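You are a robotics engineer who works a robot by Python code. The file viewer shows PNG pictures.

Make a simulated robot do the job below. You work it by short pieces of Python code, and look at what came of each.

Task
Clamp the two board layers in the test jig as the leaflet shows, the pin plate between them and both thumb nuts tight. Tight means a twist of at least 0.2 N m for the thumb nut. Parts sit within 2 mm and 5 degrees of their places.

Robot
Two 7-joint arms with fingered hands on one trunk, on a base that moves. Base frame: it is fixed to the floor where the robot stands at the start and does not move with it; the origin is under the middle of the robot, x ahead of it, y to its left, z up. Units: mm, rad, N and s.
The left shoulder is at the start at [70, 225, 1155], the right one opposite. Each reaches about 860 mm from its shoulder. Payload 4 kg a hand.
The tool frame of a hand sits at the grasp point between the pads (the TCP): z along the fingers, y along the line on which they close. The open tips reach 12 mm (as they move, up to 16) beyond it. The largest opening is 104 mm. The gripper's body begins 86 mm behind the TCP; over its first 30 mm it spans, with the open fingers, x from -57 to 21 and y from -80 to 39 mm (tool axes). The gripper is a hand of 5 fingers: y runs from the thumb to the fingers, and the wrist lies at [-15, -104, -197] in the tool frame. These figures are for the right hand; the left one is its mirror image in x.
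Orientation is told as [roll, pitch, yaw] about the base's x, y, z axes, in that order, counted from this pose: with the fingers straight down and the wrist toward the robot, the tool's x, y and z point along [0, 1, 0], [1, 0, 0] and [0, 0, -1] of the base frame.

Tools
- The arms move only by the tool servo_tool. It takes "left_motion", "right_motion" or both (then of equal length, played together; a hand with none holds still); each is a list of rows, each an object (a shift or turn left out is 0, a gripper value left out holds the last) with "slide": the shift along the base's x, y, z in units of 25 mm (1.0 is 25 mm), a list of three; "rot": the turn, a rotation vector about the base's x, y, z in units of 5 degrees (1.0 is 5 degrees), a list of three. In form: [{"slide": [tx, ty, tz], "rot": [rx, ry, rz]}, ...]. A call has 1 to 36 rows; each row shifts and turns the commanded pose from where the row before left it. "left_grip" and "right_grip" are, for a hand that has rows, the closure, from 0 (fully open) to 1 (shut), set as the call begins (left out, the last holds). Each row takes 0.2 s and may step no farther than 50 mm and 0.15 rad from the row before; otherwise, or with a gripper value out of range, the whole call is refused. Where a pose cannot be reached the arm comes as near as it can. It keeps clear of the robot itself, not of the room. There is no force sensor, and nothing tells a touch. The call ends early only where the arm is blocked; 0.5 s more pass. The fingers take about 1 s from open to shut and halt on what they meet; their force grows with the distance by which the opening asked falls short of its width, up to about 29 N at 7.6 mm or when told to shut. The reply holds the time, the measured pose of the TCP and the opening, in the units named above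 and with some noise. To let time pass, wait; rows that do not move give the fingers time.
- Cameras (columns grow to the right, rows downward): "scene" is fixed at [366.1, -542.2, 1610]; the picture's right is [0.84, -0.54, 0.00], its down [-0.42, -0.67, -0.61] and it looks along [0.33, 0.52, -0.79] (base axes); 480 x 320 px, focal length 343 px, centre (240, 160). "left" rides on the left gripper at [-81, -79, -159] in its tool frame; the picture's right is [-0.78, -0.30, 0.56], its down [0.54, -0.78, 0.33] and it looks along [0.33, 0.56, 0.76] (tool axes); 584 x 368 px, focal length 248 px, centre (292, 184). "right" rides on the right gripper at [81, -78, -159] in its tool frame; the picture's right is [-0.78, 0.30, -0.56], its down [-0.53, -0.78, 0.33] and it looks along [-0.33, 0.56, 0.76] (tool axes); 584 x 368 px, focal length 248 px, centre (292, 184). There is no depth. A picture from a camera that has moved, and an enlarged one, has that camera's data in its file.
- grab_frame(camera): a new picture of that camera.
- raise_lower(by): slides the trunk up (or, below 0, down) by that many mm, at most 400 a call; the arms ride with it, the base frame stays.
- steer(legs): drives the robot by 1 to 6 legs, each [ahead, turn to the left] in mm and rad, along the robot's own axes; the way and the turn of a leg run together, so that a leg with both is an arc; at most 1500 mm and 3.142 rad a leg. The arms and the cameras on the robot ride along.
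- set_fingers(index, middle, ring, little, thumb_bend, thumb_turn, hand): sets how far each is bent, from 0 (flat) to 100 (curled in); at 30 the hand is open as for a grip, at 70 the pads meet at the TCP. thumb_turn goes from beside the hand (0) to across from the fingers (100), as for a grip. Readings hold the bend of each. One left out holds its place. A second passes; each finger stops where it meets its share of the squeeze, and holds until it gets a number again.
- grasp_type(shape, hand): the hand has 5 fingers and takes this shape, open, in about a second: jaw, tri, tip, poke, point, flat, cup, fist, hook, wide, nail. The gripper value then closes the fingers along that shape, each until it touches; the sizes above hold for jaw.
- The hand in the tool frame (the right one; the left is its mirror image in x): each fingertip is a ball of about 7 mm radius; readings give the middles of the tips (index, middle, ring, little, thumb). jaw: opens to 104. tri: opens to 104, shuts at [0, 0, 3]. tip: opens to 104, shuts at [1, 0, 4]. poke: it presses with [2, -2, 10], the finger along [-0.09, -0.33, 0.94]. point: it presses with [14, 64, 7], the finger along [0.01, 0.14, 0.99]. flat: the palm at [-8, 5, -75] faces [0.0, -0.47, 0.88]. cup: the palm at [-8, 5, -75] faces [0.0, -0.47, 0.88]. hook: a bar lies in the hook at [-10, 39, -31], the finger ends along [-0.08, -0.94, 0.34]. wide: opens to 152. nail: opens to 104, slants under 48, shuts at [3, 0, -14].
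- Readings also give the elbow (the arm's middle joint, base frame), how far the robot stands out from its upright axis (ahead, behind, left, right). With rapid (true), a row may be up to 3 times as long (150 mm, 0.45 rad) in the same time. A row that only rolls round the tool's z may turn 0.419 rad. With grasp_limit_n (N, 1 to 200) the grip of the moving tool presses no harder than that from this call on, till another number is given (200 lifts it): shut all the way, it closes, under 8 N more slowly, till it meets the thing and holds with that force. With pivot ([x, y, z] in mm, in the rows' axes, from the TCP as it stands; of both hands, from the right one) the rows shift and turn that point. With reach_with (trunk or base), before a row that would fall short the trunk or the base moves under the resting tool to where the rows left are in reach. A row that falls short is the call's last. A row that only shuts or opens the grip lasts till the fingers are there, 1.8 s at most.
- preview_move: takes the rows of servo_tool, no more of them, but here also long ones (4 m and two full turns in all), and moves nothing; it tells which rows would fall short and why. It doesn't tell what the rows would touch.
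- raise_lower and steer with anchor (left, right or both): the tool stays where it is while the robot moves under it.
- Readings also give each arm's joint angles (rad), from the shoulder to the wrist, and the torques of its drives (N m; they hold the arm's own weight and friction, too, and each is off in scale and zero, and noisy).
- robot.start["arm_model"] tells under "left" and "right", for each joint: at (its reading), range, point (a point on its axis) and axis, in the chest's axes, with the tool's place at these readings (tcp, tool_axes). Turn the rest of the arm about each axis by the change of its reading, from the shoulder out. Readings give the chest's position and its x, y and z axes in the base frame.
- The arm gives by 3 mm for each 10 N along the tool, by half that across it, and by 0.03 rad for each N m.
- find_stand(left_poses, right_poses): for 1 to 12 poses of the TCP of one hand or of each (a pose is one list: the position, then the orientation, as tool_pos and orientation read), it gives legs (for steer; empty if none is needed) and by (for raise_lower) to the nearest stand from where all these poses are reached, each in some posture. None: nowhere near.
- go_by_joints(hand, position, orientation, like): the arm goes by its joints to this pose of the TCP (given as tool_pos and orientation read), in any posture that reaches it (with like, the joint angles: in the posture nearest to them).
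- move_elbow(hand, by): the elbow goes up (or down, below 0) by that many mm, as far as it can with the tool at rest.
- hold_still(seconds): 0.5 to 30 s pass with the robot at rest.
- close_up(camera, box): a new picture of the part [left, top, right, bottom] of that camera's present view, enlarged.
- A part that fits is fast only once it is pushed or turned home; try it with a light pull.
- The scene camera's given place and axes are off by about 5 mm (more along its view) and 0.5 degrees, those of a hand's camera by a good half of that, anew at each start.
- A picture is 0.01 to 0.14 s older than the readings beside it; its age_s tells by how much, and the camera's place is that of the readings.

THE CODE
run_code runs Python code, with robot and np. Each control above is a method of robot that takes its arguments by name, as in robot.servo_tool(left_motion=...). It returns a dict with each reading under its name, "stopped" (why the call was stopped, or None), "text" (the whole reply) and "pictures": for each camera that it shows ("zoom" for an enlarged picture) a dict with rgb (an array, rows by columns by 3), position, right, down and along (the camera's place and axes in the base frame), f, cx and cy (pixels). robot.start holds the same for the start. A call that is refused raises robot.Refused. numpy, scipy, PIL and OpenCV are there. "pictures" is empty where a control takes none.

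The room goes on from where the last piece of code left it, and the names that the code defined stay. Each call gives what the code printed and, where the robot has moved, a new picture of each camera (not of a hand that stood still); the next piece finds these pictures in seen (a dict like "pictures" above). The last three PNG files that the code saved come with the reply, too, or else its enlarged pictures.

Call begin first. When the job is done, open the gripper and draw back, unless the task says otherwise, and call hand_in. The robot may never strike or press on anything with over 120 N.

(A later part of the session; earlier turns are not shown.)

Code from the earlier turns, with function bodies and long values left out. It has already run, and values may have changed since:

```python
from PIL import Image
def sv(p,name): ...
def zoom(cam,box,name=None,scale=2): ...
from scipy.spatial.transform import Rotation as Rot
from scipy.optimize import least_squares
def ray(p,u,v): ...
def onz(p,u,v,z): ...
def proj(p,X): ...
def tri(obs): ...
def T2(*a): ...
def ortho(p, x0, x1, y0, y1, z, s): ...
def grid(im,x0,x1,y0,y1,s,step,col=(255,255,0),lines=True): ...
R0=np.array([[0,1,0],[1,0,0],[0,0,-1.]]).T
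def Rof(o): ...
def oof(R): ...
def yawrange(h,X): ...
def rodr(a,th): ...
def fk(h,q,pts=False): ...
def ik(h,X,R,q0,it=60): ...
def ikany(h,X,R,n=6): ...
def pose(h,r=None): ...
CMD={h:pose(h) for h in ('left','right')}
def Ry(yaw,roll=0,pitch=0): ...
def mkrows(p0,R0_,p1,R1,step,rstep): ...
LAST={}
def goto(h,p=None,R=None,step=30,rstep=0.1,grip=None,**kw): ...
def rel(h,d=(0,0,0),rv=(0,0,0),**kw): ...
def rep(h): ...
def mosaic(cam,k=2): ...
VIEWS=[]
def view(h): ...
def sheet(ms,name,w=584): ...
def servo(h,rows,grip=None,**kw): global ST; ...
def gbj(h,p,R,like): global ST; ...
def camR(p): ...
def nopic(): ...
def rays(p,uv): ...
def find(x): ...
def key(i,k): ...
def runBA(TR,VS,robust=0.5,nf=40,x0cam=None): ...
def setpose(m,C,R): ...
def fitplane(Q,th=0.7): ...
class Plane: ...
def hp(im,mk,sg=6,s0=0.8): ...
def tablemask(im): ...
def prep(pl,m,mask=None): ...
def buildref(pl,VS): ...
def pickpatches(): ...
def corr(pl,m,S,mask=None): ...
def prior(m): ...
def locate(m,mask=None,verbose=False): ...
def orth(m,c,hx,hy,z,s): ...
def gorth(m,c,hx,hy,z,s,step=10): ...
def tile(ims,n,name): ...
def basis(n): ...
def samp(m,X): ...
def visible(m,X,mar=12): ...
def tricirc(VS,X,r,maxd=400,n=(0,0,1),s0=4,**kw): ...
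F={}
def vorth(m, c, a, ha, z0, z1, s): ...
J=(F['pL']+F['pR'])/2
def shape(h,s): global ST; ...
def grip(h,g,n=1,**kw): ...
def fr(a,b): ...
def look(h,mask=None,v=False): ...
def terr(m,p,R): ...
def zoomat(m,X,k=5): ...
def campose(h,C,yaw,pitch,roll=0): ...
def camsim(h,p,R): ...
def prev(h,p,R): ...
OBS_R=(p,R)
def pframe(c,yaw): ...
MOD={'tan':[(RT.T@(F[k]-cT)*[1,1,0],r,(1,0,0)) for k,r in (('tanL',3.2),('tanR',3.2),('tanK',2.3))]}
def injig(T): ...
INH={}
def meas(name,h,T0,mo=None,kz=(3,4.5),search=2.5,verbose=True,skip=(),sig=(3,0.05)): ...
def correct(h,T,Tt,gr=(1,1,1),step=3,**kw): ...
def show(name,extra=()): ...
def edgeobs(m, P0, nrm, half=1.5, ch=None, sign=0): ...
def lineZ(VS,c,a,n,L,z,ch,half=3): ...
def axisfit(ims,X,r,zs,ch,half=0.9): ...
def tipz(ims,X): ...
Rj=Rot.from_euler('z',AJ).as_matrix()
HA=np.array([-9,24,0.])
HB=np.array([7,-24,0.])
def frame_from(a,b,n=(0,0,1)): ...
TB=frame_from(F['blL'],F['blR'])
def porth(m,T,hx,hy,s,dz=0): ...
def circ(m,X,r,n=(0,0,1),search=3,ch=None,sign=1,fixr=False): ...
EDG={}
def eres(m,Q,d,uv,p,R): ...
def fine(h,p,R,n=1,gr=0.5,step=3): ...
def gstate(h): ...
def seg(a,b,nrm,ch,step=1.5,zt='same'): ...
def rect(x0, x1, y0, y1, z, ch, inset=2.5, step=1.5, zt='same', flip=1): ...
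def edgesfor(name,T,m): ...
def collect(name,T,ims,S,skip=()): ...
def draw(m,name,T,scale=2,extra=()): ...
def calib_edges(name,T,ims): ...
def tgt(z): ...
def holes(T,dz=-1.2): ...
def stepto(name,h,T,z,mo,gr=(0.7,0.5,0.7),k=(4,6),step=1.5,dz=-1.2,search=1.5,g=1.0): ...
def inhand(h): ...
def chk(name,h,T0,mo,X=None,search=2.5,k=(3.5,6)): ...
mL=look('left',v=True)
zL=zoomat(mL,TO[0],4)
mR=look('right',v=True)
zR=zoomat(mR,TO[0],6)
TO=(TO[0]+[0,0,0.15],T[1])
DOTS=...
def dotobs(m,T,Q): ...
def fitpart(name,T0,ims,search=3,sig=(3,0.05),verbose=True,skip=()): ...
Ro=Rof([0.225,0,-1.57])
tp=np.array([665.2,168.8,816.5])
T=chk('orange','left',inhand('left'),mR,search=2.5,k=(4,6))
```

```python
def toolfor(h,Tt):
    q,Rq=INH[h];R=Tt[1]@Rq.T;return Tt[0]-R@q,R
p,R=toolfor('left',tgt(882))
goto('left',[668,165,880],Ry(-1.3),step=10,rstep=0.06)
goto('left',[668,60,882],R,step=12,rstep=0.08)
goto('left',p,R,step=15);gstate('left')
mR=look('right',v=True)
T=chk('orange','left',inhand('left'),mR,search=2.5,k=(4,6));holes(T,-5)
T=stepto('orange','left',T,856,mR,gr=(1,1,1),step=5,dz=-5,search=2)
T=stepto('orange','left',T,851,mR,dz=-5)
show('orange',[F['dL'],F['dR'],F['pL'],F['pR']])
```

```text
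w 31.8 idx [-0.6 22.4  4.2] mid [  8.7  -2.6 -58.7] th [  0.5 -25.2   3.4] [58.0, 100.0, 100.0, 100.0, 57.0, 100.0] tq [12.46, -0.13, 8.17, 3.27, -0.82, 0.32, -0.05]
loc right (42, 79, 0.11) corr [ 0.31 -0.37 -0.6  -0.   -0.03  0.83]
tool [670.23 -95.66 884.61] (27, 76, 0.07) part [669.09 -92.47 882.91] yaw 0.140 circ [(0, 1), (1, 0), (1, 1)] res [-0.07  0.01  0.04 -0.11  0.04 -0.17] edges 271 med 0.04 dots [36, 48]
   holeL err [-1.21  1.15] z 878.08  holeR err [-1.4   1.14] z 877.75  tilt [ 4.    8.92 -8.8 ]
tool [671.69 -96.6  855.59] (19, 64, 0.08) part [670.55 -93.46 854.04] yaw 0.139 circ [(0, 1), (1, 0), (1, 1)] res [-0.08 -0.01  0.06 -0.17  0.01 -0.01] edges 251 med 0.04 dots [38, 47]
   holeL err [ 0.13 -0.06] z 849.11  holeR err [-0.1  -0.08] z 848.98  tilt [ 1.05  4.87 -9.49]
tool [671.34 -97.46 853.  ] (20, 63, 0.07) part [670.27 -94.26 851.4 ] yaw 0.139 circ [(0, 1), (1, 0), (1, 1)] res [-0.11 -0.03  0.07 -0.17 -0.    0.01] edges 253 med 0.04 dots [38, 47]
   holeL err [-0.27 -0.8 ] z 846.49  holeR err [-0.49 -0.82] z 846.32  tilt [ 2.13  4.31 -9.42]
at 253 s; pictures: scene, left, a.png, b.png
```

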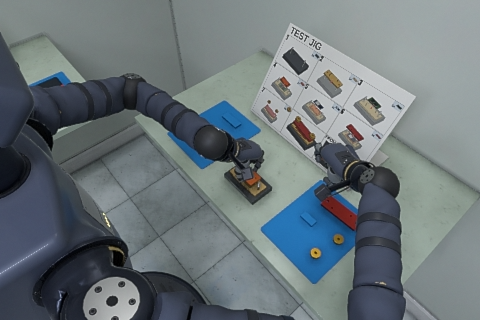

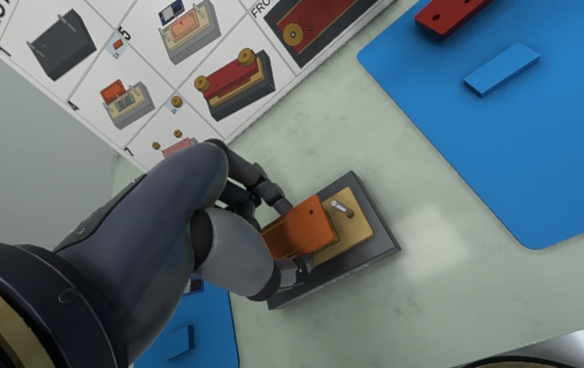

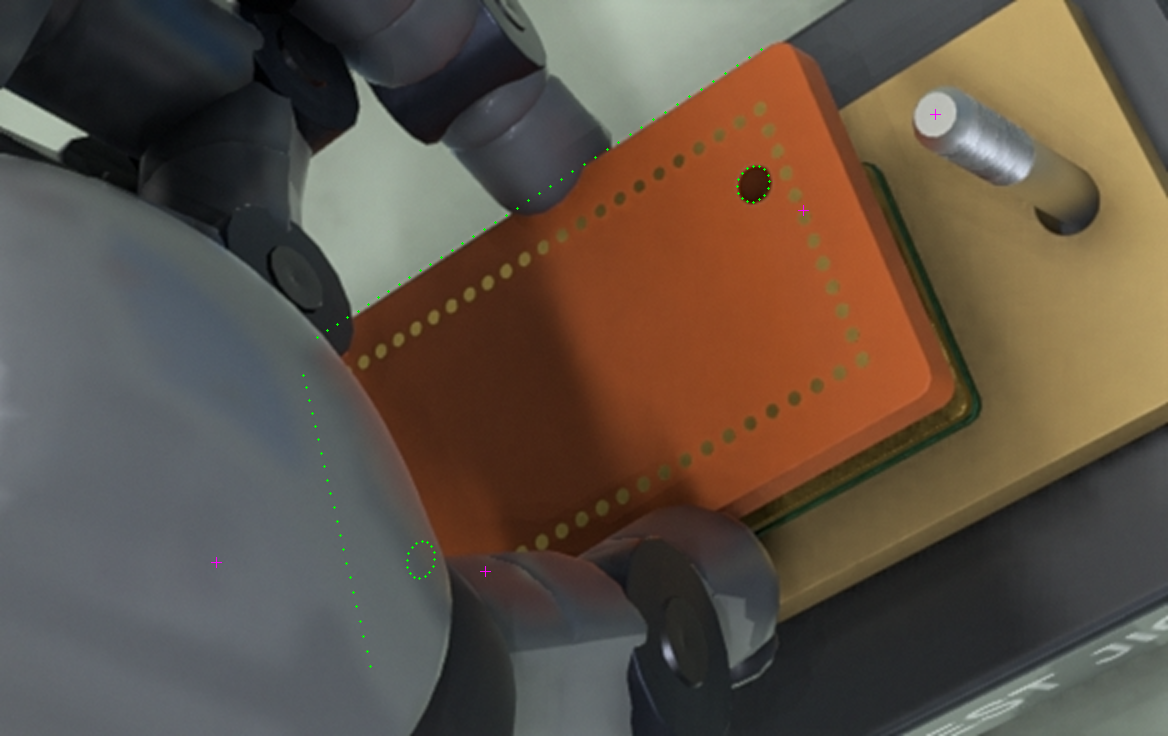

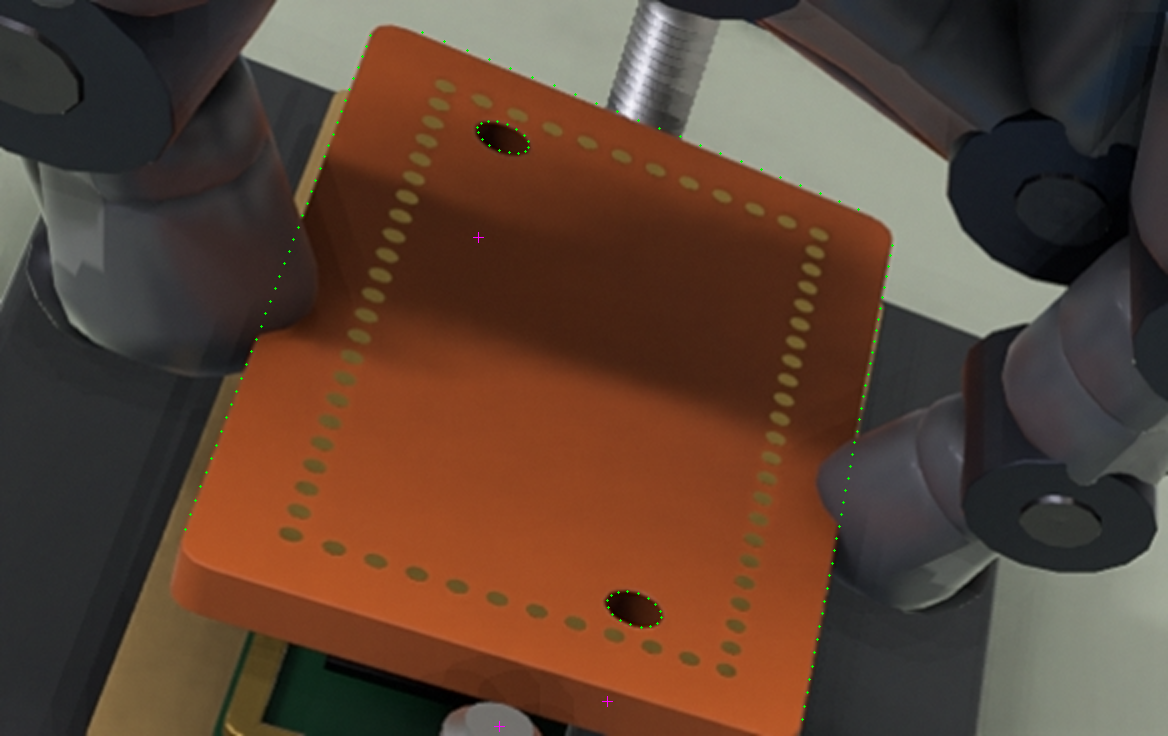

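```python
for z in (848.8,846.6):
    T=stepto('orange','left',T,z,mR,dz=-5,g=0.6,step=0.8,gr=(0.4,0.4,0.6))
def herr(T,dz):
    return max(np.linalg.norm((T[0]+T[1]@(HA+[0,0,dz])-F['dL'])[:2]),np.linalg.norm((T[0]+T[1]@(HB+[0,0,dz])-F['dR'])[:2]))
if herr(T,-5)<0.7:
    for z in (844,841.5):
        T=stepto('orange','left',T,z,mR,dz=-5,g=0.5,step=0.8,gr=(0.3,0.3,0.4))
        if abs(Rot.from_matrix(Rj.T@T[1]).as_rotvec()[0])>0.04: break
show('orange',[F['dL'],F['dR'],F['pL'],F['pR']])
```

```text
tool [671.67 -97.54 850.97] (20, 62, 0.08) part [670.57 -94.34 849.35] yaw 0.148 circ [(0, 1), (1, 0), (1, 1)] res [-0.1  -0.02  0.09 -0.17 -0.02  0.01] edges 255 med 0.05 dots [38, 47]
   holeL err [-0.19 -1.  ] z 844.45  holeR err [ 0.01 -0.88] z 844.26  tilt [ 2.8   3.76 -0.78]
tool [671.23 -97.32 848.91] (21, 62, 0.08) part [670.14 -94.1  847.24] yaw 0.148 circ [(0, 1), (1, 0), (1, 1)] res [-0.11 -0.02  0.03 -0.17 -0.01 -0.  ] edges 248 med 0.04 dots [38, 47]
   holeL err [-0.59 -0.7 ] z 842.33  holeR err [-0.38 -0.57] z 842.17  tilt [ 1.75  4.86 -0.31]
at 255 s; pictures: scene, left, a.png, b.png
```

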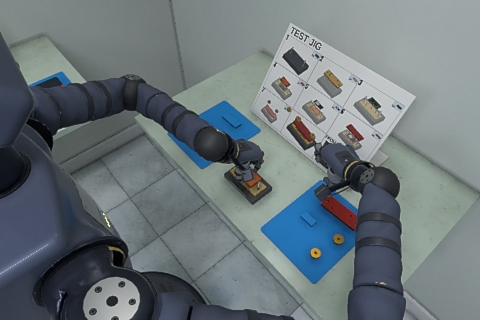

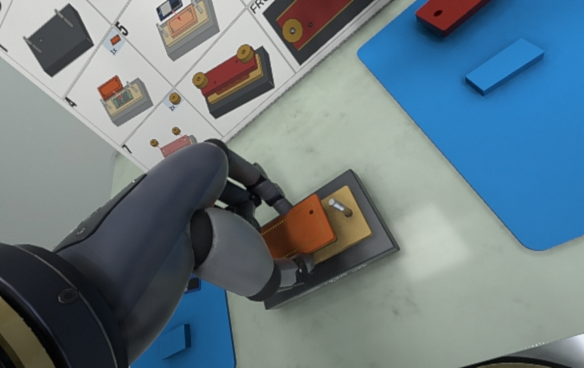

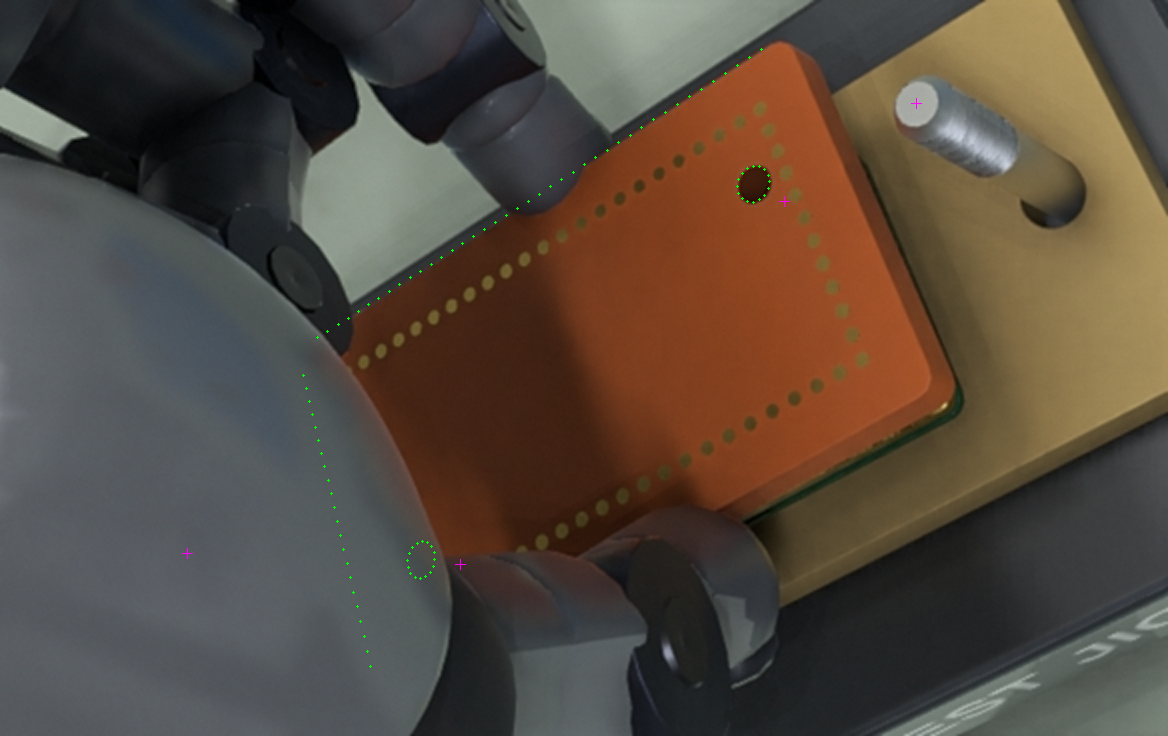

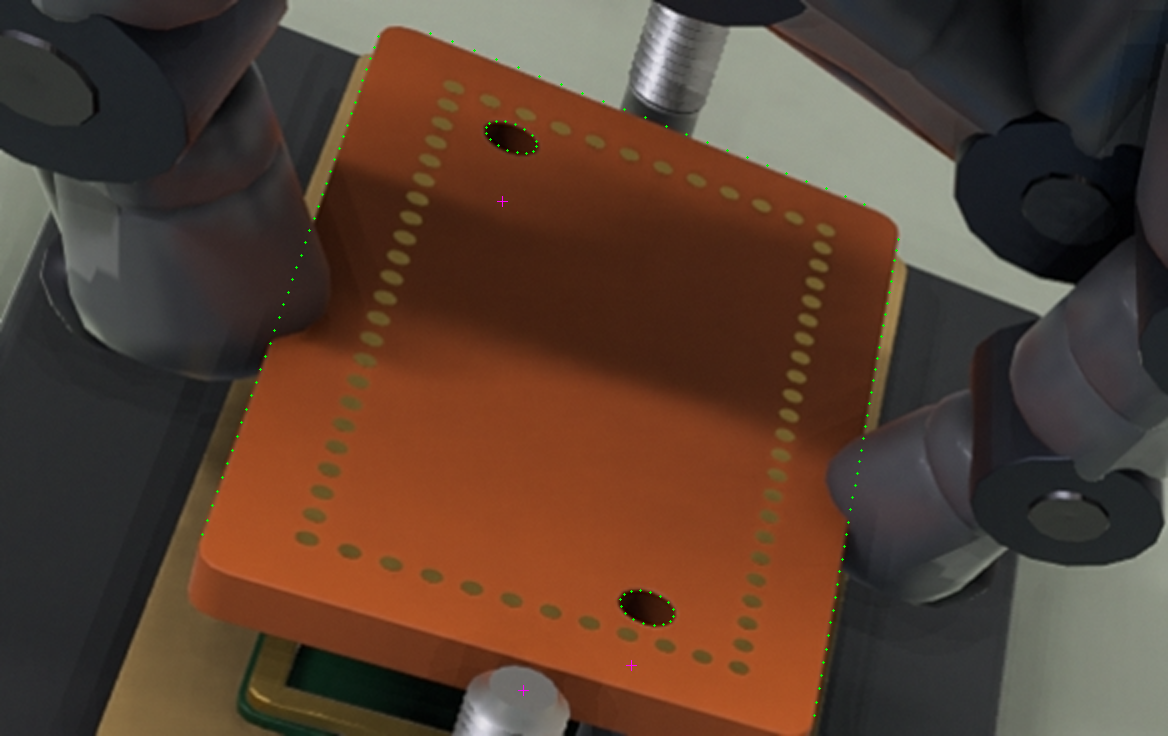

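```python
for i in range(3):
    T=stepto('orange','left',T,846.6,mR,dz=-5,g=0.7,step=0.8,gr=(0.3,0.3,0.3))
    if herr(T,-5)<0.5: break
if herr(T,-5)<0.6:
    for z in (844,841.5):
        T=stepto('orange','left',T,z,mR,dz=-5,g=0.5,step=0.8,gr=(0.3,0.3,0.4))
        if abs(Rot.from_matrix(Rj.T@T[1]).as_rotvec()[0])>0.04: break
show('orange',[F['dL'],F['dR'],F['pL'],F['pR']])
```

```text
tool [671.59 -96.29 847.78] (21, 62, 0.08) part [670.53 -93.08 846.08] yaw 0.143 circ [(0, 1), (1, 0), (1, 1)] res [-0.09 -0.03  0.06 -0.17  0.01 -0.04] edges 259 med 0.04 dots [38, 46]
   holeL err [0.1  0.27] z 841.03  holeR err [0.06 0.31] z 841.13  tilt [-1.59 -1.2  -5.78]
tool [671.79 -96.57 846.31] (19, 59, 0.07) part [670.69 -93.41 844.71] yaw 0.143 circ [(0, 1), (1, 0), (1, 1)] res [-0.09 -0.03  0.06 -0.17 -0.   -0.01] edges 263 med 0.04 dots [38, 47]
   holeL err [ 0.22 -0.07] z 839.67  holeR err [ 0.16 -0.03] z 839.75  tilt [-1.46 -0.97 -6.06]
tool [671.55 -96.25 842.56] (21, 59, 0.08) part [670.43 -93.1  840.96] yaw 0.143 circ [(0, 1), (1, 0), (1, 1)] res [-0.09 -0.03  0.04 -0.18  0.03 -0.04] edges 242 med 0.04 dots [38, 47]
   holeL err [-0.01  0.27] z 835.88  holeR err [-0.05  0.31] z 836.04  tilt [-3.43  0.53 -5.87]
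at 258 s; pictures: scene, left, a.png, b.png
```

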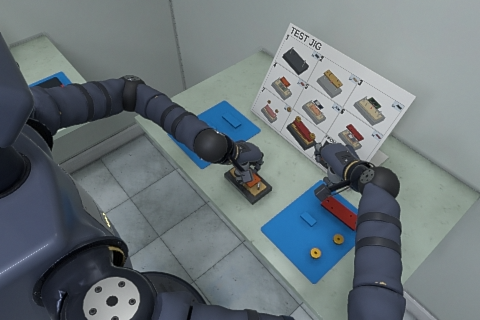

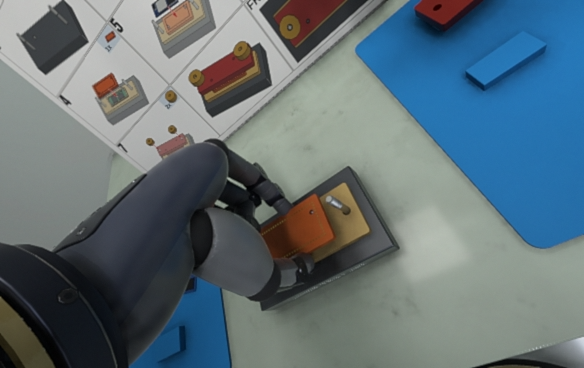

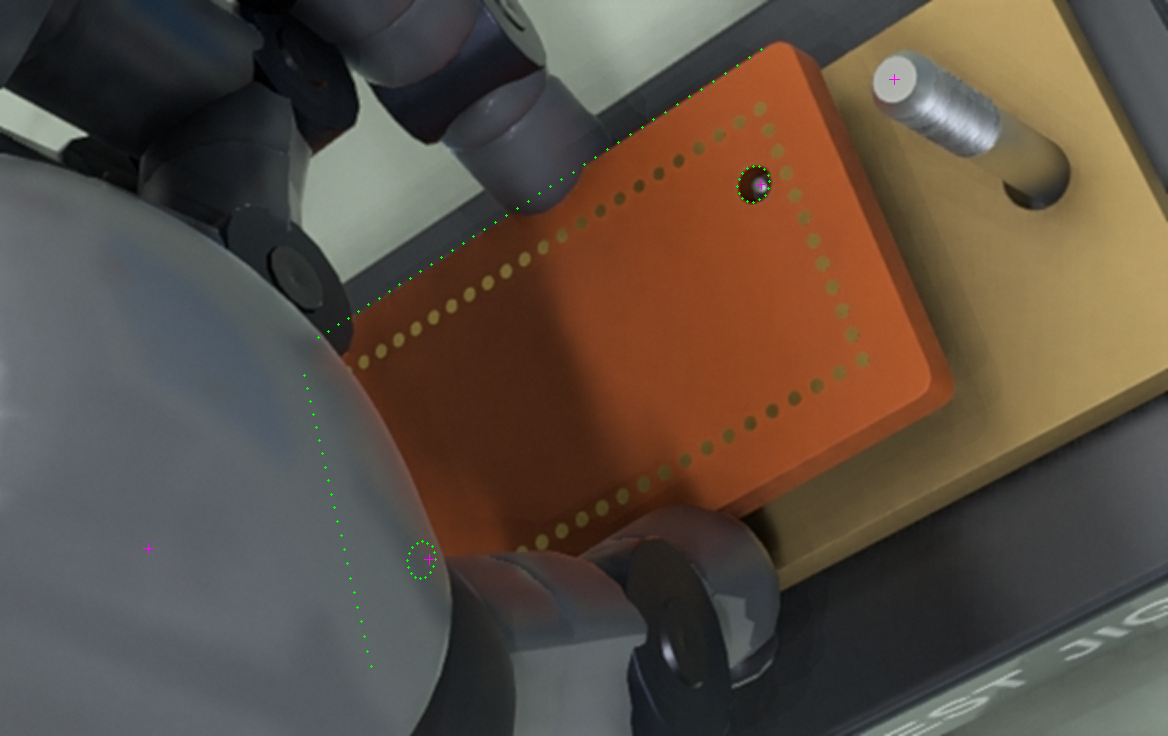

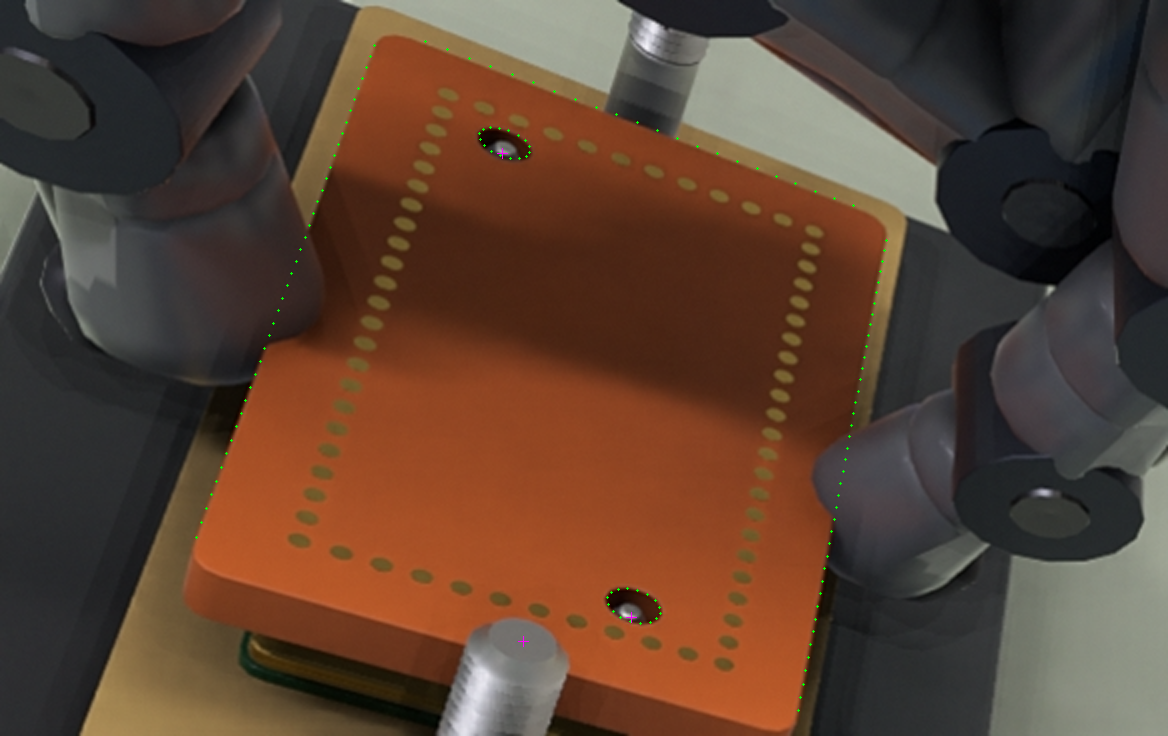

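```python
for z in (838.2,835.7):
    T=stepto('orange','left',T,z,mR,dz=-5,g=0.3,step=0.8,gr=(0.2,0.2,0.2));gstate('left')
grip('left',0.53);gstate('left')
rel('left',[0,0,20],step=5);rel('left',[0,0,30],step=12)
T=chk('orange','left',tgt(834),mR,search=1.5,k=(4.5,6));holes(T,-5)
show('orange',[F['dL'],F['dR'],F['pL'],F['pR']])
```

```text
tool [672.02 -96.5  839.72] (21, 57, 0.09) part [670.94 -93.29 838.08] yaw 0.142 circ [(0, 1), (1, 1)] res [-0.09 -0.1   0.04  0.1 ] edges 243 med 0.06 dots [38, 49]
   holeL err [0.5 0. ] z 832.97  holeR err [0.4  0.03] z 833.19  tilt [-4.77  0.48 -6.86]
w 31.8 idx [-0.6 22.4  4.2] mid [  8.7  -2.6 -58.7] th [  0.5 -25.2   3.4] [58.0, 100.0, 100.0, 100.0, 57.0, 100.0] tq [12.08, -1.12, 7.94, 3.6, -0.92, 0.27, 0.0]
tool [671.73 -96.13 837.  ] (20, 58, 0.07) part [670.65 -92.96 835.37] yaw 0.143 circ [(0, 1)] res [-0.08  0.01] edges 235 med 0.05 dots [39, 47]
   holeL err [0.22 0.36] z 830.27  holeR err [0.2  0.41] z 830.47  tilt [-4.5   0.95 -5.28]
w 31.8 idx [-0.6 22.4  4.2] mid [  8.7  -2.6 -58.7] th [  0.5 -25.2   3.4] [58.0, 100.0, 100.0, 100.0, 57.0, 100.0] tq [12.01, -0.37, 7.88, 3.51, -0.92, 0.29, -0.03]
w 48.0 idx [-0.1 31.6  4.7] mid [  8.1  -3.8 -47.7] th [ -0.1 -33.    2.9] [51.0, 93.0, 96.0, 98.0, 51.0, 100.0] tq [12.1, -0.41, 8.18, 3.58, -0.77, 0.18, 0.02]
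tool [672.63 -96.09 888.14] (26, 75, 0.07) part [671.02 -92.84 834.16] yaw 0.142 circ [] res [] edges 358 med 0.04 dots [58, 49]
   holeL err [0.64 0.46] z 829.18  holeR err [0.53 0.48] z 829.14  tilt [ 0.01  2.37 -7.24]
at 263 s; pictures: scene, left, a.png, b.png
```

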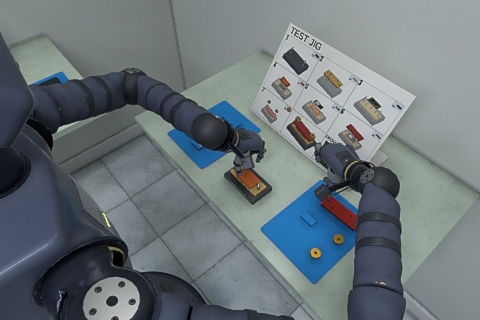

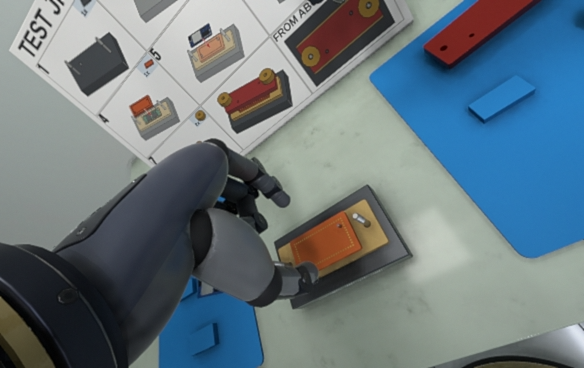

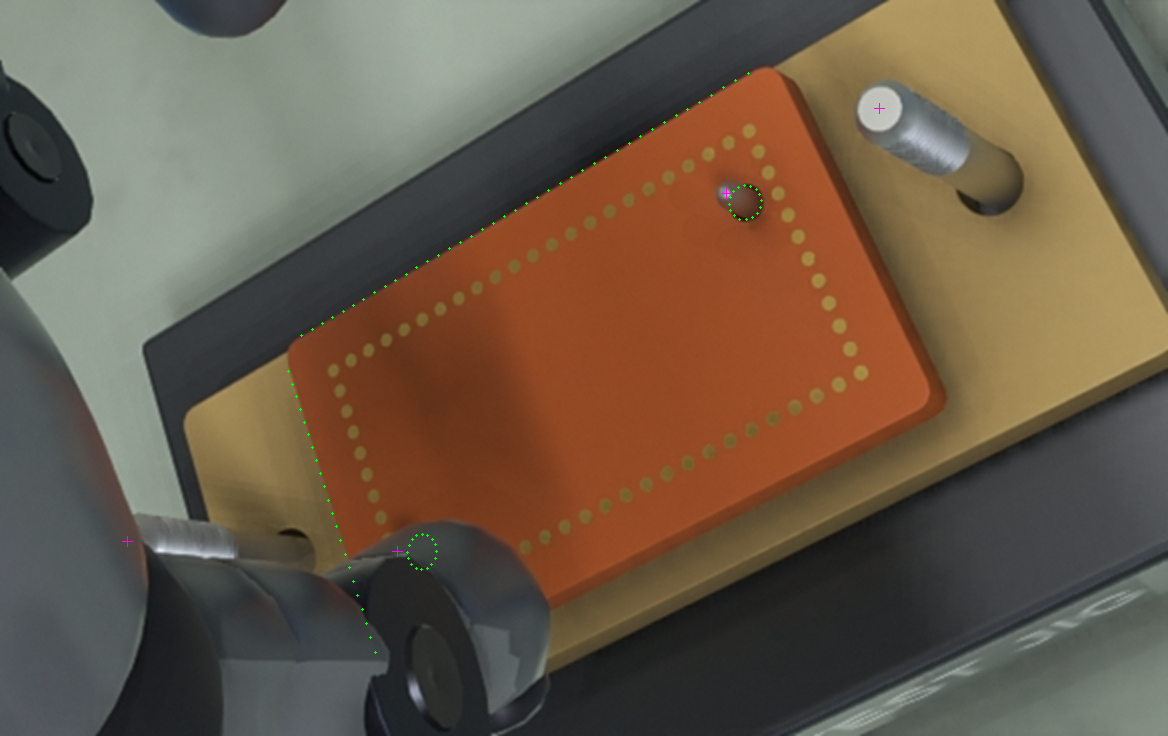

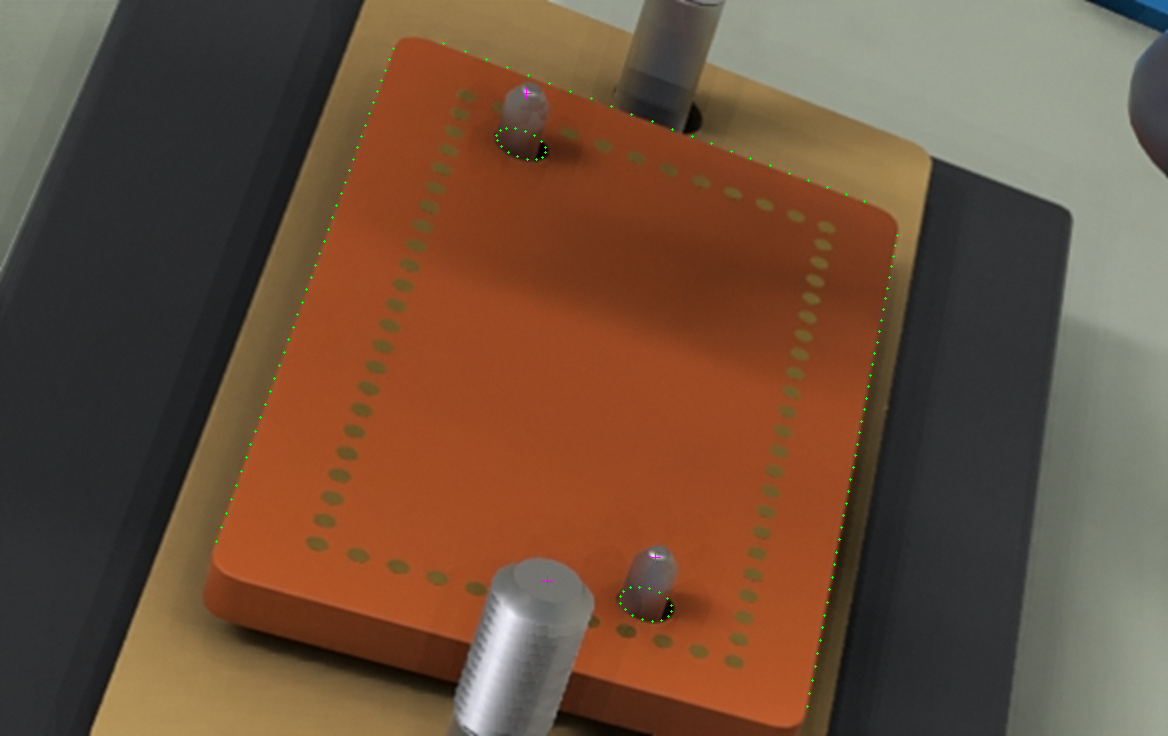

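```python
DZ=[LAST['ims'][1]]
for p,yaw in (([665,-70,905],-0.2),([660,-40,905],-0.9)):
    goto('left',p,Ry(yaw));m=look('left',v=True);DZ.append(zoomat(m,np.r_[J[:2],836],5))
for k in ('dL','dR'):
    X,e=tipz(DZ,F[k]);print(k,'highlight',X,e,'shift',X-F[k])
    print(axisfit(DZ,F[k],1.45,np.arange(836.8,838.3,0.2),(1,0,-1))-F[k])
shape('left','nail');grip('left',0.6)
goto('left',[675,98,880],Ry(-0.07))
CHB=(-1,0,1)
MOD['blue']=[(HA,1.8,'dist2'),(HB,1.8,'dist2')]
EDG['blue']=rect(-15,15,-29,29,0,(0,1,0),inset=3,zt=-1.2)+rect(-12,12,-4,19,1.5,(-1,-1,0),inset=1.5,step=1,zt=None)+rect(-12,1,-26,-7,1.0,(0,0,1),inset=1,step=1,zt=0)+rect(0,12,21,27,1.0,(0,0,1),inset=1,step=1,zt=0)
mL=look('left',v=True);zL=zoomat(mL,TB[0],5);mR=look('right');zR=zoomat(mR,TB[0],6)
vs=[zL,zR]+[VIEWS[i] for i in (3,4,5,9,17,18)]
T=fitpart('blue',(TB[0]+[0,0,0.8],Rot.from_euler('z',-0.07).as_matrix()),vs,search=1.0,sig=(1,0.003));print(T[0],Rot.from_matrix(T[1]).as_euler('xyz'));calib_edges('blue',T,vs)
LAST['ims']=[zL,zR];LAST['T']=T;show('blue')
Image.fromarray(gorth(mL,(690,110),95,70,811.5,5)).save('c.png')
```

```text
loc left (39, 84, 0.07) corr [ 0.06 -0.09 -0.09  0.3   0.57  0.25]
loc left (49, 54, 0.14) corr [-0.07  0.89 -0.05  0.34 -0.6  -0.23]
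dL highlight [658.09 -70.94 840.03] [0.11, 0.08, 0.03] shift [-0.06 -0.03  0.03]
[658.4  -70.71 840.  ] r [1.51 1.5  1.53] res [ 0. -0.  0.]
[0.26 0.2  0.  ]
dR highlight [ 680.71 -116.17  840.08] [0.02, 0.04, 0.03] shift [-0.16  0.    0.06]
[ 680.97 -115.88  840.02] r [1.48 1.69 1.48] res [ 0.07 -0.09  0.1 ]
[0.1  0.29 0.  ]
loc left (45, 36, 0.07) corr [ 0.55 -0.21 -0.19 -0.09  0.33 -0.1 ]
blue circ [(0, 0), (0, 1), (1, 1), (2, 0), (2, 1), (3, 0), (4, 1)] res [ 0.05  0.05 -0.01  0.03  0.04  0.    0.19  0.26  0.06 -0.    0.    0.22  0.06  0.01] edges 1884 med 0.08 dots []
[681.58  98.4  804.63] [-0.    0.   -0.07]
0 [1. 0.] -0.11:0.01 0.01:-0.07 0.21:0.08 0.35:-0.04 0.36:0.00 0.38:0.01 0.43:-0.02 0.44:-0.12
1 [-1.  0.] -0.33:0.09 -0.30:-0.05 -0.28:0.22 -0.25:-0.08 -0.25:-0.03 -0.11:0.23 0.09:-0.08 0.24:-0.06
2 [0. 1.] -0.13:0.15 0.01:0.61 0.19:0.27 0.49:-0.04 0.59:-0.17 0.95:-0.26 1.00:-0.23 1.86:0.49
3 [ 0. -1.] -1.61:-0.17 -0.79:0.02 -0.74:0.06 -0.40:0.17 -0.24:0.04 0.01:0.52 0.20:0.03 0.35:-0.08
4 [1. 0.] 0.00:0.08 0.20:-0.12 0.34:-0.02 0.35:0.04 0.38:-0.11 0.42:-0.07 0.43:-0.07
5 [-1.  0.] 0.08:0.10 0.23:-0.06
6 [0. 1.] 0.16:-0.11 0.45:-0.13 0.56:-0.09 0.92:-0.06 0.97:0.01 1.83:0.03
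7 [ 0. -1.] 0.11:-0.02 0.26:-0.07
8 [1. 0.] -0.17:-0.07 -0.03:-0.12 0.16:-0.05 0.30:-0.04 0.31:0.04 0.34:-0.06 0.38:0.06 0.39:-0.07
9 [-1.  0.] -0.34:-0.05 -0.32:-0.08 -0.29:-0.05 -0.26:-0.16 -0.26:-0.07 -0.12:-0.02 0.08:-0.10 0.23:0.00
10 [0. 1.] -0.27:-0.02 -0.12:-0.12 0.07:-0.04 0.34:0.00 0.47:-0.07 0.83:0.03 0.87:0.07 1.72:0.37
11 [ 0. -1.] -1.63:-0.12 -0.80:-0.05 -0.76:0.03 -0.41:0.06 -0.26:-0.03 0.00:-0.08 0.19:-0.02 0.34:-0.10
12 [1. 0.] -0.13:-0.06 0.00:-0.13 0.20:0.06 0.34:0.08 0.35:0.15 0.38:-0.01 0.42:0.12 0.43:0.02
13 [-1.  0.] -0.38:-0.04 -0.37:-0.14 -0.33:-0.09 -0.30:-0.30 -0.30:-0.11 -0.16:-0.09 0.04:-0.10 0.18:-0.04
14 [0. 1.] -0.14:0.06 -0.00:-0.10 0.19:0.03 0.49:0.09 0.59:0.14 0.95:0.39 0.99:0.38 1.86:0.56
15 [ 0. -1.] -1.83:-0.58 -0.97:0.19 -0.93:0.36 -0.57:0.48 -0.46:-0.12 -0.16:-0.07 0.02:-0.04 0.16:-0.10
[(0, 0, 1.86, [0.07, 0.03]), (0, 1, 1.84, [0.02, -0.02]), (1, 1, 1.89, [-0.02, -0.02]), (2, 0, 1.84, [0.25, 0.09]), (2, 1, 1.92, [0.01, 0.04]), (3, 0, 1.84, [0.12, -0.16])]
at 270 s; pictures: scene, left, a.png, b.png, c.png
```

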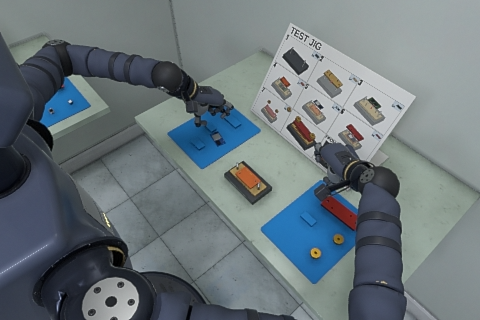

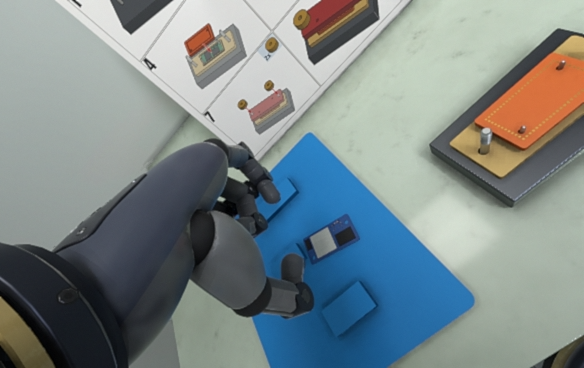

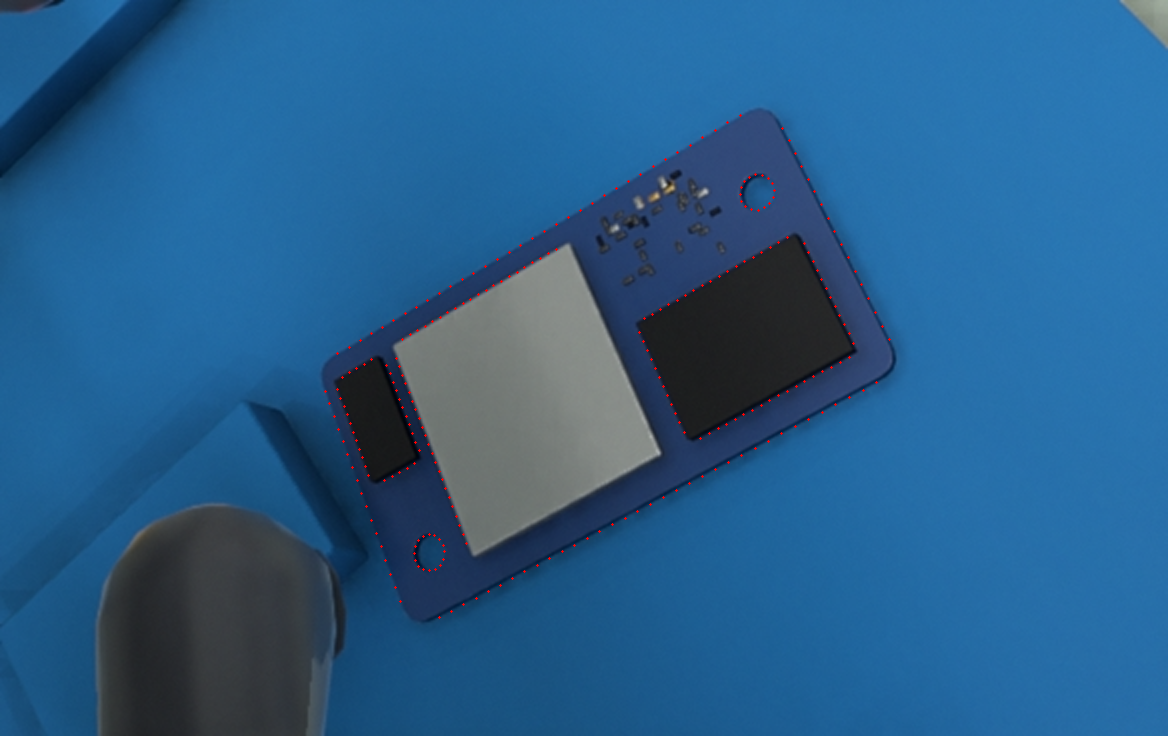

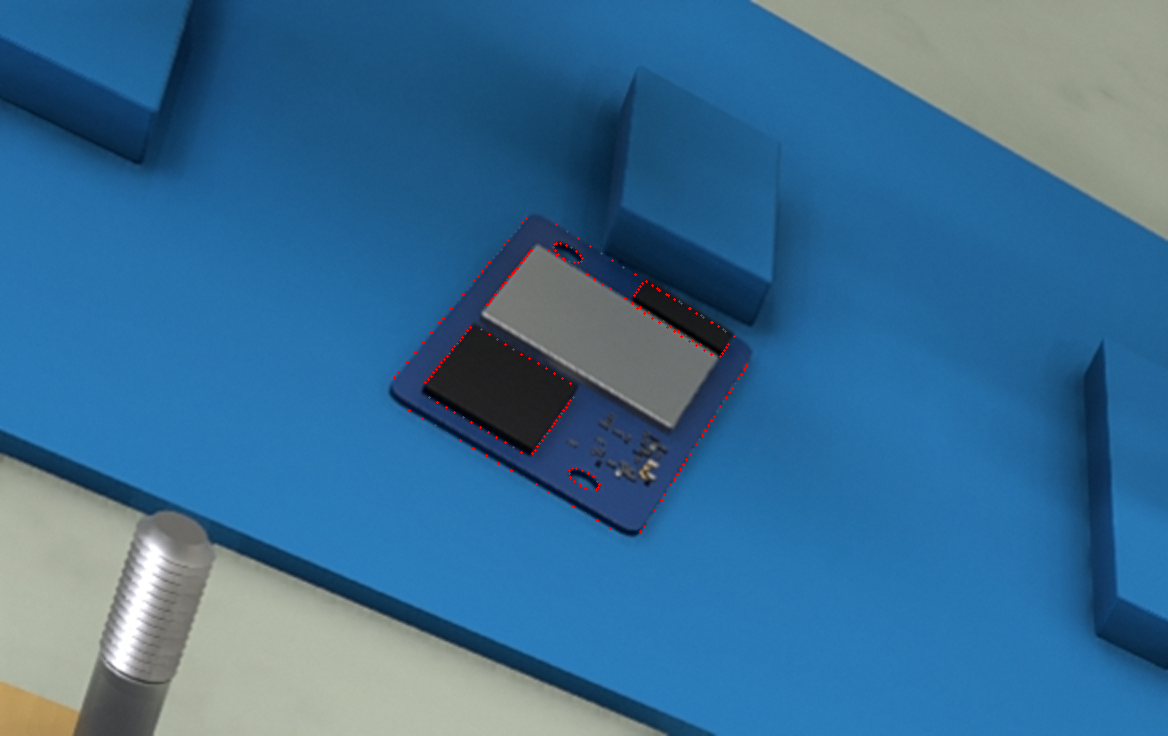

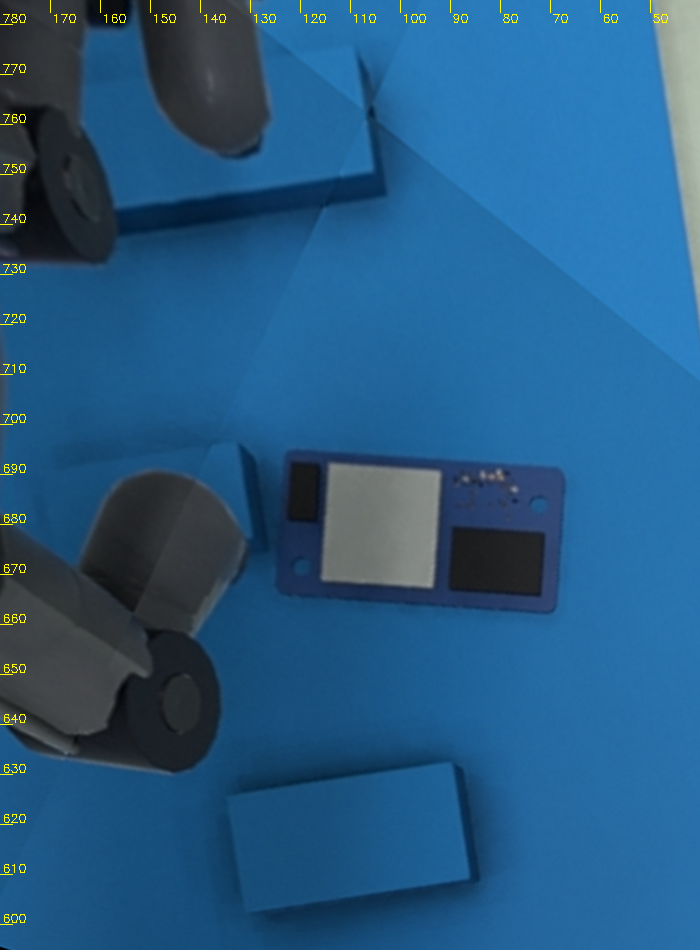

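```python
F['dL']=F['dL']+[0.2,0.18,0];F['dR']=F['dR']+[0.1,0.2,0]
TD=frame_from(F['dL']*[1,1,0],F['dR']*[1,1,0])
EDG['blue']=rect(-15,15,-29,29,0,(0,1,0),inset=3,zt=-1.2)+rect(-12,12,-4,19,1.45,(-1,-1,0),inset=1.5,step=1,zt=None)+rect(-11.95,0.95,-25.95,-7.05,1.0,(0,0,1),inset=1,step=1,zt=0)+rect(0.05,11.95,21.05,26.95,1.35,(0,0,1),inset=1,step=1,zt=0)[:3]
TB=T
Rb=Ry(-0.07);tp=TB[0]-Rb@[-1.8,0,0]
goto('left',np.r_[tp[:2],830],Rb,step=12)
mL=fine('left',np.r_[tp[:2],811],Rb,step=5);gstate('left')
X=np.array([650,98,822.])
zL=zoomat(mL,X,3);zR=zoomat(mR,X+[20,0,0],4)
LAST['ims']=[zL,zR];LAST['T']=TB;show('blue')
```

```text
fine (28, 15, 0.16) remaining [-0.39 -0.47  1.09] [-1.91 -2.31  4.52]
w 42.5 idx [ -1.2  27.8 -14. ] mid [  8.1  -3.8 -47.7] th [ -0.9 -29.3 -14.8] [63.0, 93.0, 95.0, 96.0, 41.0, 100.0] tq [10.58, 3.99, 8.8, 3.45, -0.62, 0.58, 0.06]
at 273 s; pictures: scene, left, a.png, b.png
```

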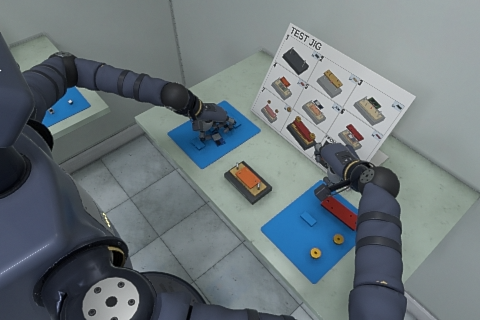

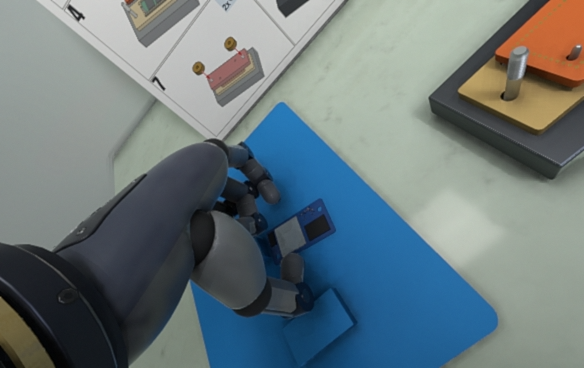

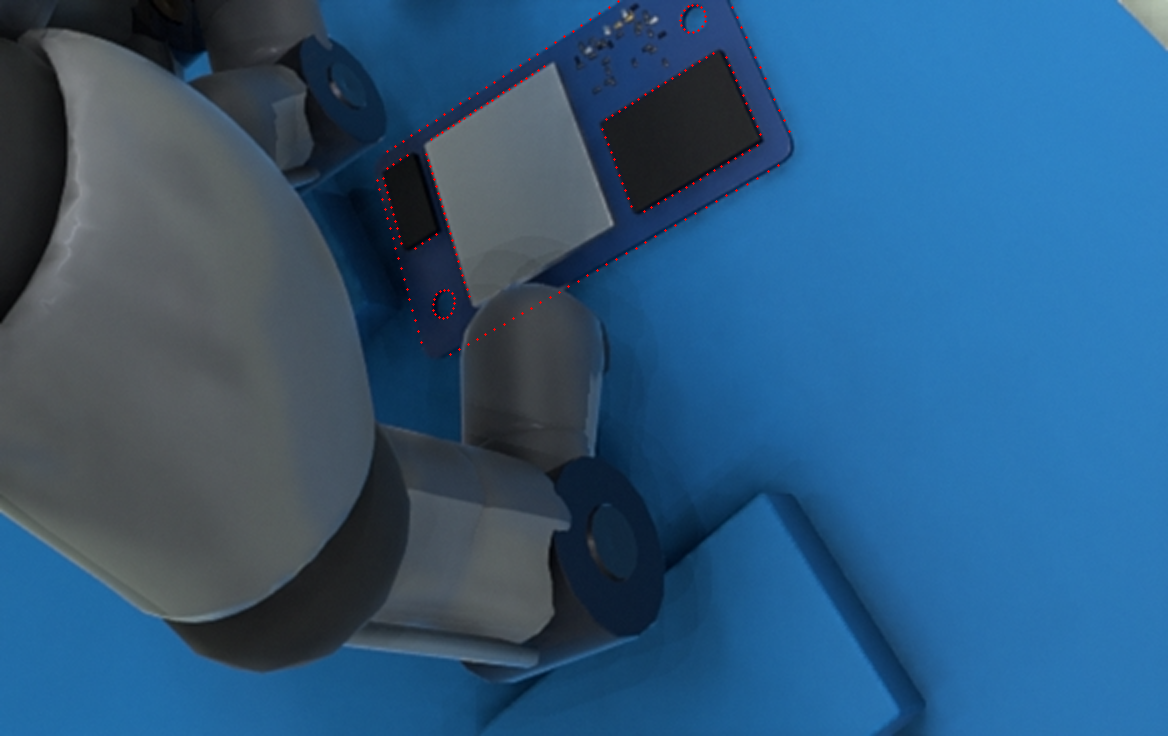

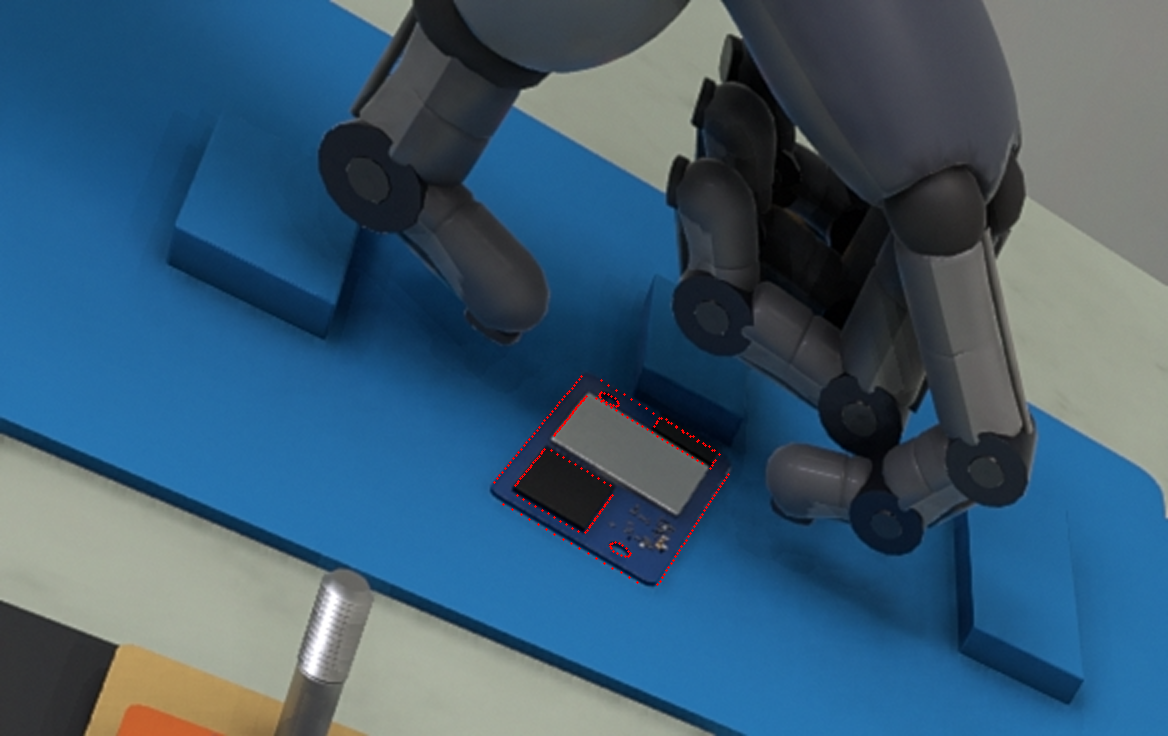

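```python
X,e=T2(zL,(613,541),zR,(367,180));print(X,e,'tool',mL['T'][1].T@(X-mL['T'][0]),mL['T'][0])
d=np.linalg.norm(X-zR['position']);print('disc radius',(np.hypot(421-319,205-150)/2/2)*d/zR['f'], (55/2)*d/zR['f'])
# nail tips / index knuckle on the plane y~const
for uv in [(520,340),(812,523),(886,524),(712,317),(857,414),(985,470)]:
    o,dd=ray(zR,uv[0]/2,uv[1]/2);n=mL['T'][1][:,0]
    for off in (-1,-9):
        Xp=o+dd*((mL['T'][0]+n*off-o)@n)/(dd@n);print(uv,off,mL['T'][1].T@(Xp-mL['T'][0]),end=' | ')
    print()
nopic()
```

```text
[631.07  96.94 832.01] [0.18, 0.18] tool [ -7.48 -50.65 -21.99] [682.09 100.67 809.91]
disc radius 13.652497194117261 12.959341792575062
(520, 340) -1 [ -1.   -23.23  -7.66] | (520, 340) -9 [ -9.   -21.93 -12.06] | 
(812, 523) -1 [-1.   32.79 -7.78] | (812, 523) -9 [ -9.    33.   -12.17] | 
(886, 524) -1 [ -1.    44.56 -16.55] | (886, 524) -9 [ -9.    44.54 -20.77] | 
(712, 317) -1 [ -1.     3.52 -33.33] | (712, 317) -9 [ -9.     4.3  -37.23] | 
(857, 414) -1 [ -1.    31.62 -33.19] | (857, 414) -9 [ -9.    31.85 -37.08] | 
(985, 470) -1 [ -1.    55.68 -38.39] | (985, 470) -9 [ -9.    55.44 -42.19] |
at 273 s; pictures: z.png
```

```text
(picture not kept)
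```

```python
tp2=tp+Rb@[0,4,0]
fine('left',np.r_[tp2[:2],804],Rb,step=3)
m=fine('left',np.r_[tp2[:2],799],Rb,step=2);gstate('left')
for i in range(3):
    rel('left',[0,0,-1.4],step=1);m=look('left');print(CMD['left'][0],m['T'][0]);gstate('left')
T=chk('blue','left',TB,mR,X=TB[0]+[-5,0,3],search=1.5,k=(3,5));show('blue')
```

```text
fine (24, 15, 0.17) remaining [-0.9  -0.04 -0.02] [ 2.09  1.19 -0.3 ]
fine (24, 14, 0.18) remaining [ 0.23  0.54 -1.36] [ 1.23  2.34 -0.27]
w 42.5 idx [ -1.2  27.8 -14. ] mid [  8.1  -3.8 -47.7] th [ -0.9 -29.3 -14.8] [63.0, 93.0, 95.0, 96.0, 41.0, 100.0] tq [9.85, 4.5, 8.56, 3.07, -0.52, 0.67, -0.04]
[686.28 100.49 798.39] [685.03  98.66 799.15]
w 42.5 idx [ -1.2  27.8 -14. ] mid [  8.1  -3.8 -47.7] th [ -0.9 -29.3 -14.8] [63.0, 93.0, 95.0, 96.0, 41.0, 100.0] tq [10.31, 3.66, 8.14, 3.35, -0.68, 0.48, 0.06]
[686.28 100.49 796.99] [685.22  98.58 798.09]
w 42.5 idx [ -1.2  27.8 -14. ] mid [  8.1  -3.8 -47.7] th [ -0.9 -29.3 -14.8] [63.0, 93.0, 95.0, 96.0, 41.0, 100.0] tq [9.65, 3.72, 8.05, 3.23, -0.52, 0.6, -0.04]
[686.28 100.49 795.59] [684.91  99.25 797.13]
w 42.9 idx [ -1.2  27.8 -14. ] mid [  8.1  -3.8 -47.7] th [ -1.4 -27.9 -15.8] [63.0, 93.0, 95.0, 96.0, 42.0, 100.0] tq [9.01, 4.22, 6.8, 3.26, -0.24, 0.53, 0.01]
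tool [684.9   99.23 797.13] (24, 13, 0.16) part [681.63  98.35 804.69] yaw -0.068 circ [(0, 0), (0, 1)] res [ 0.13 -0.01 -0.13 -0.05] edges 364 med 0.08 dots []
at 277 s; pictures: scene, left, a.png, b.png
```

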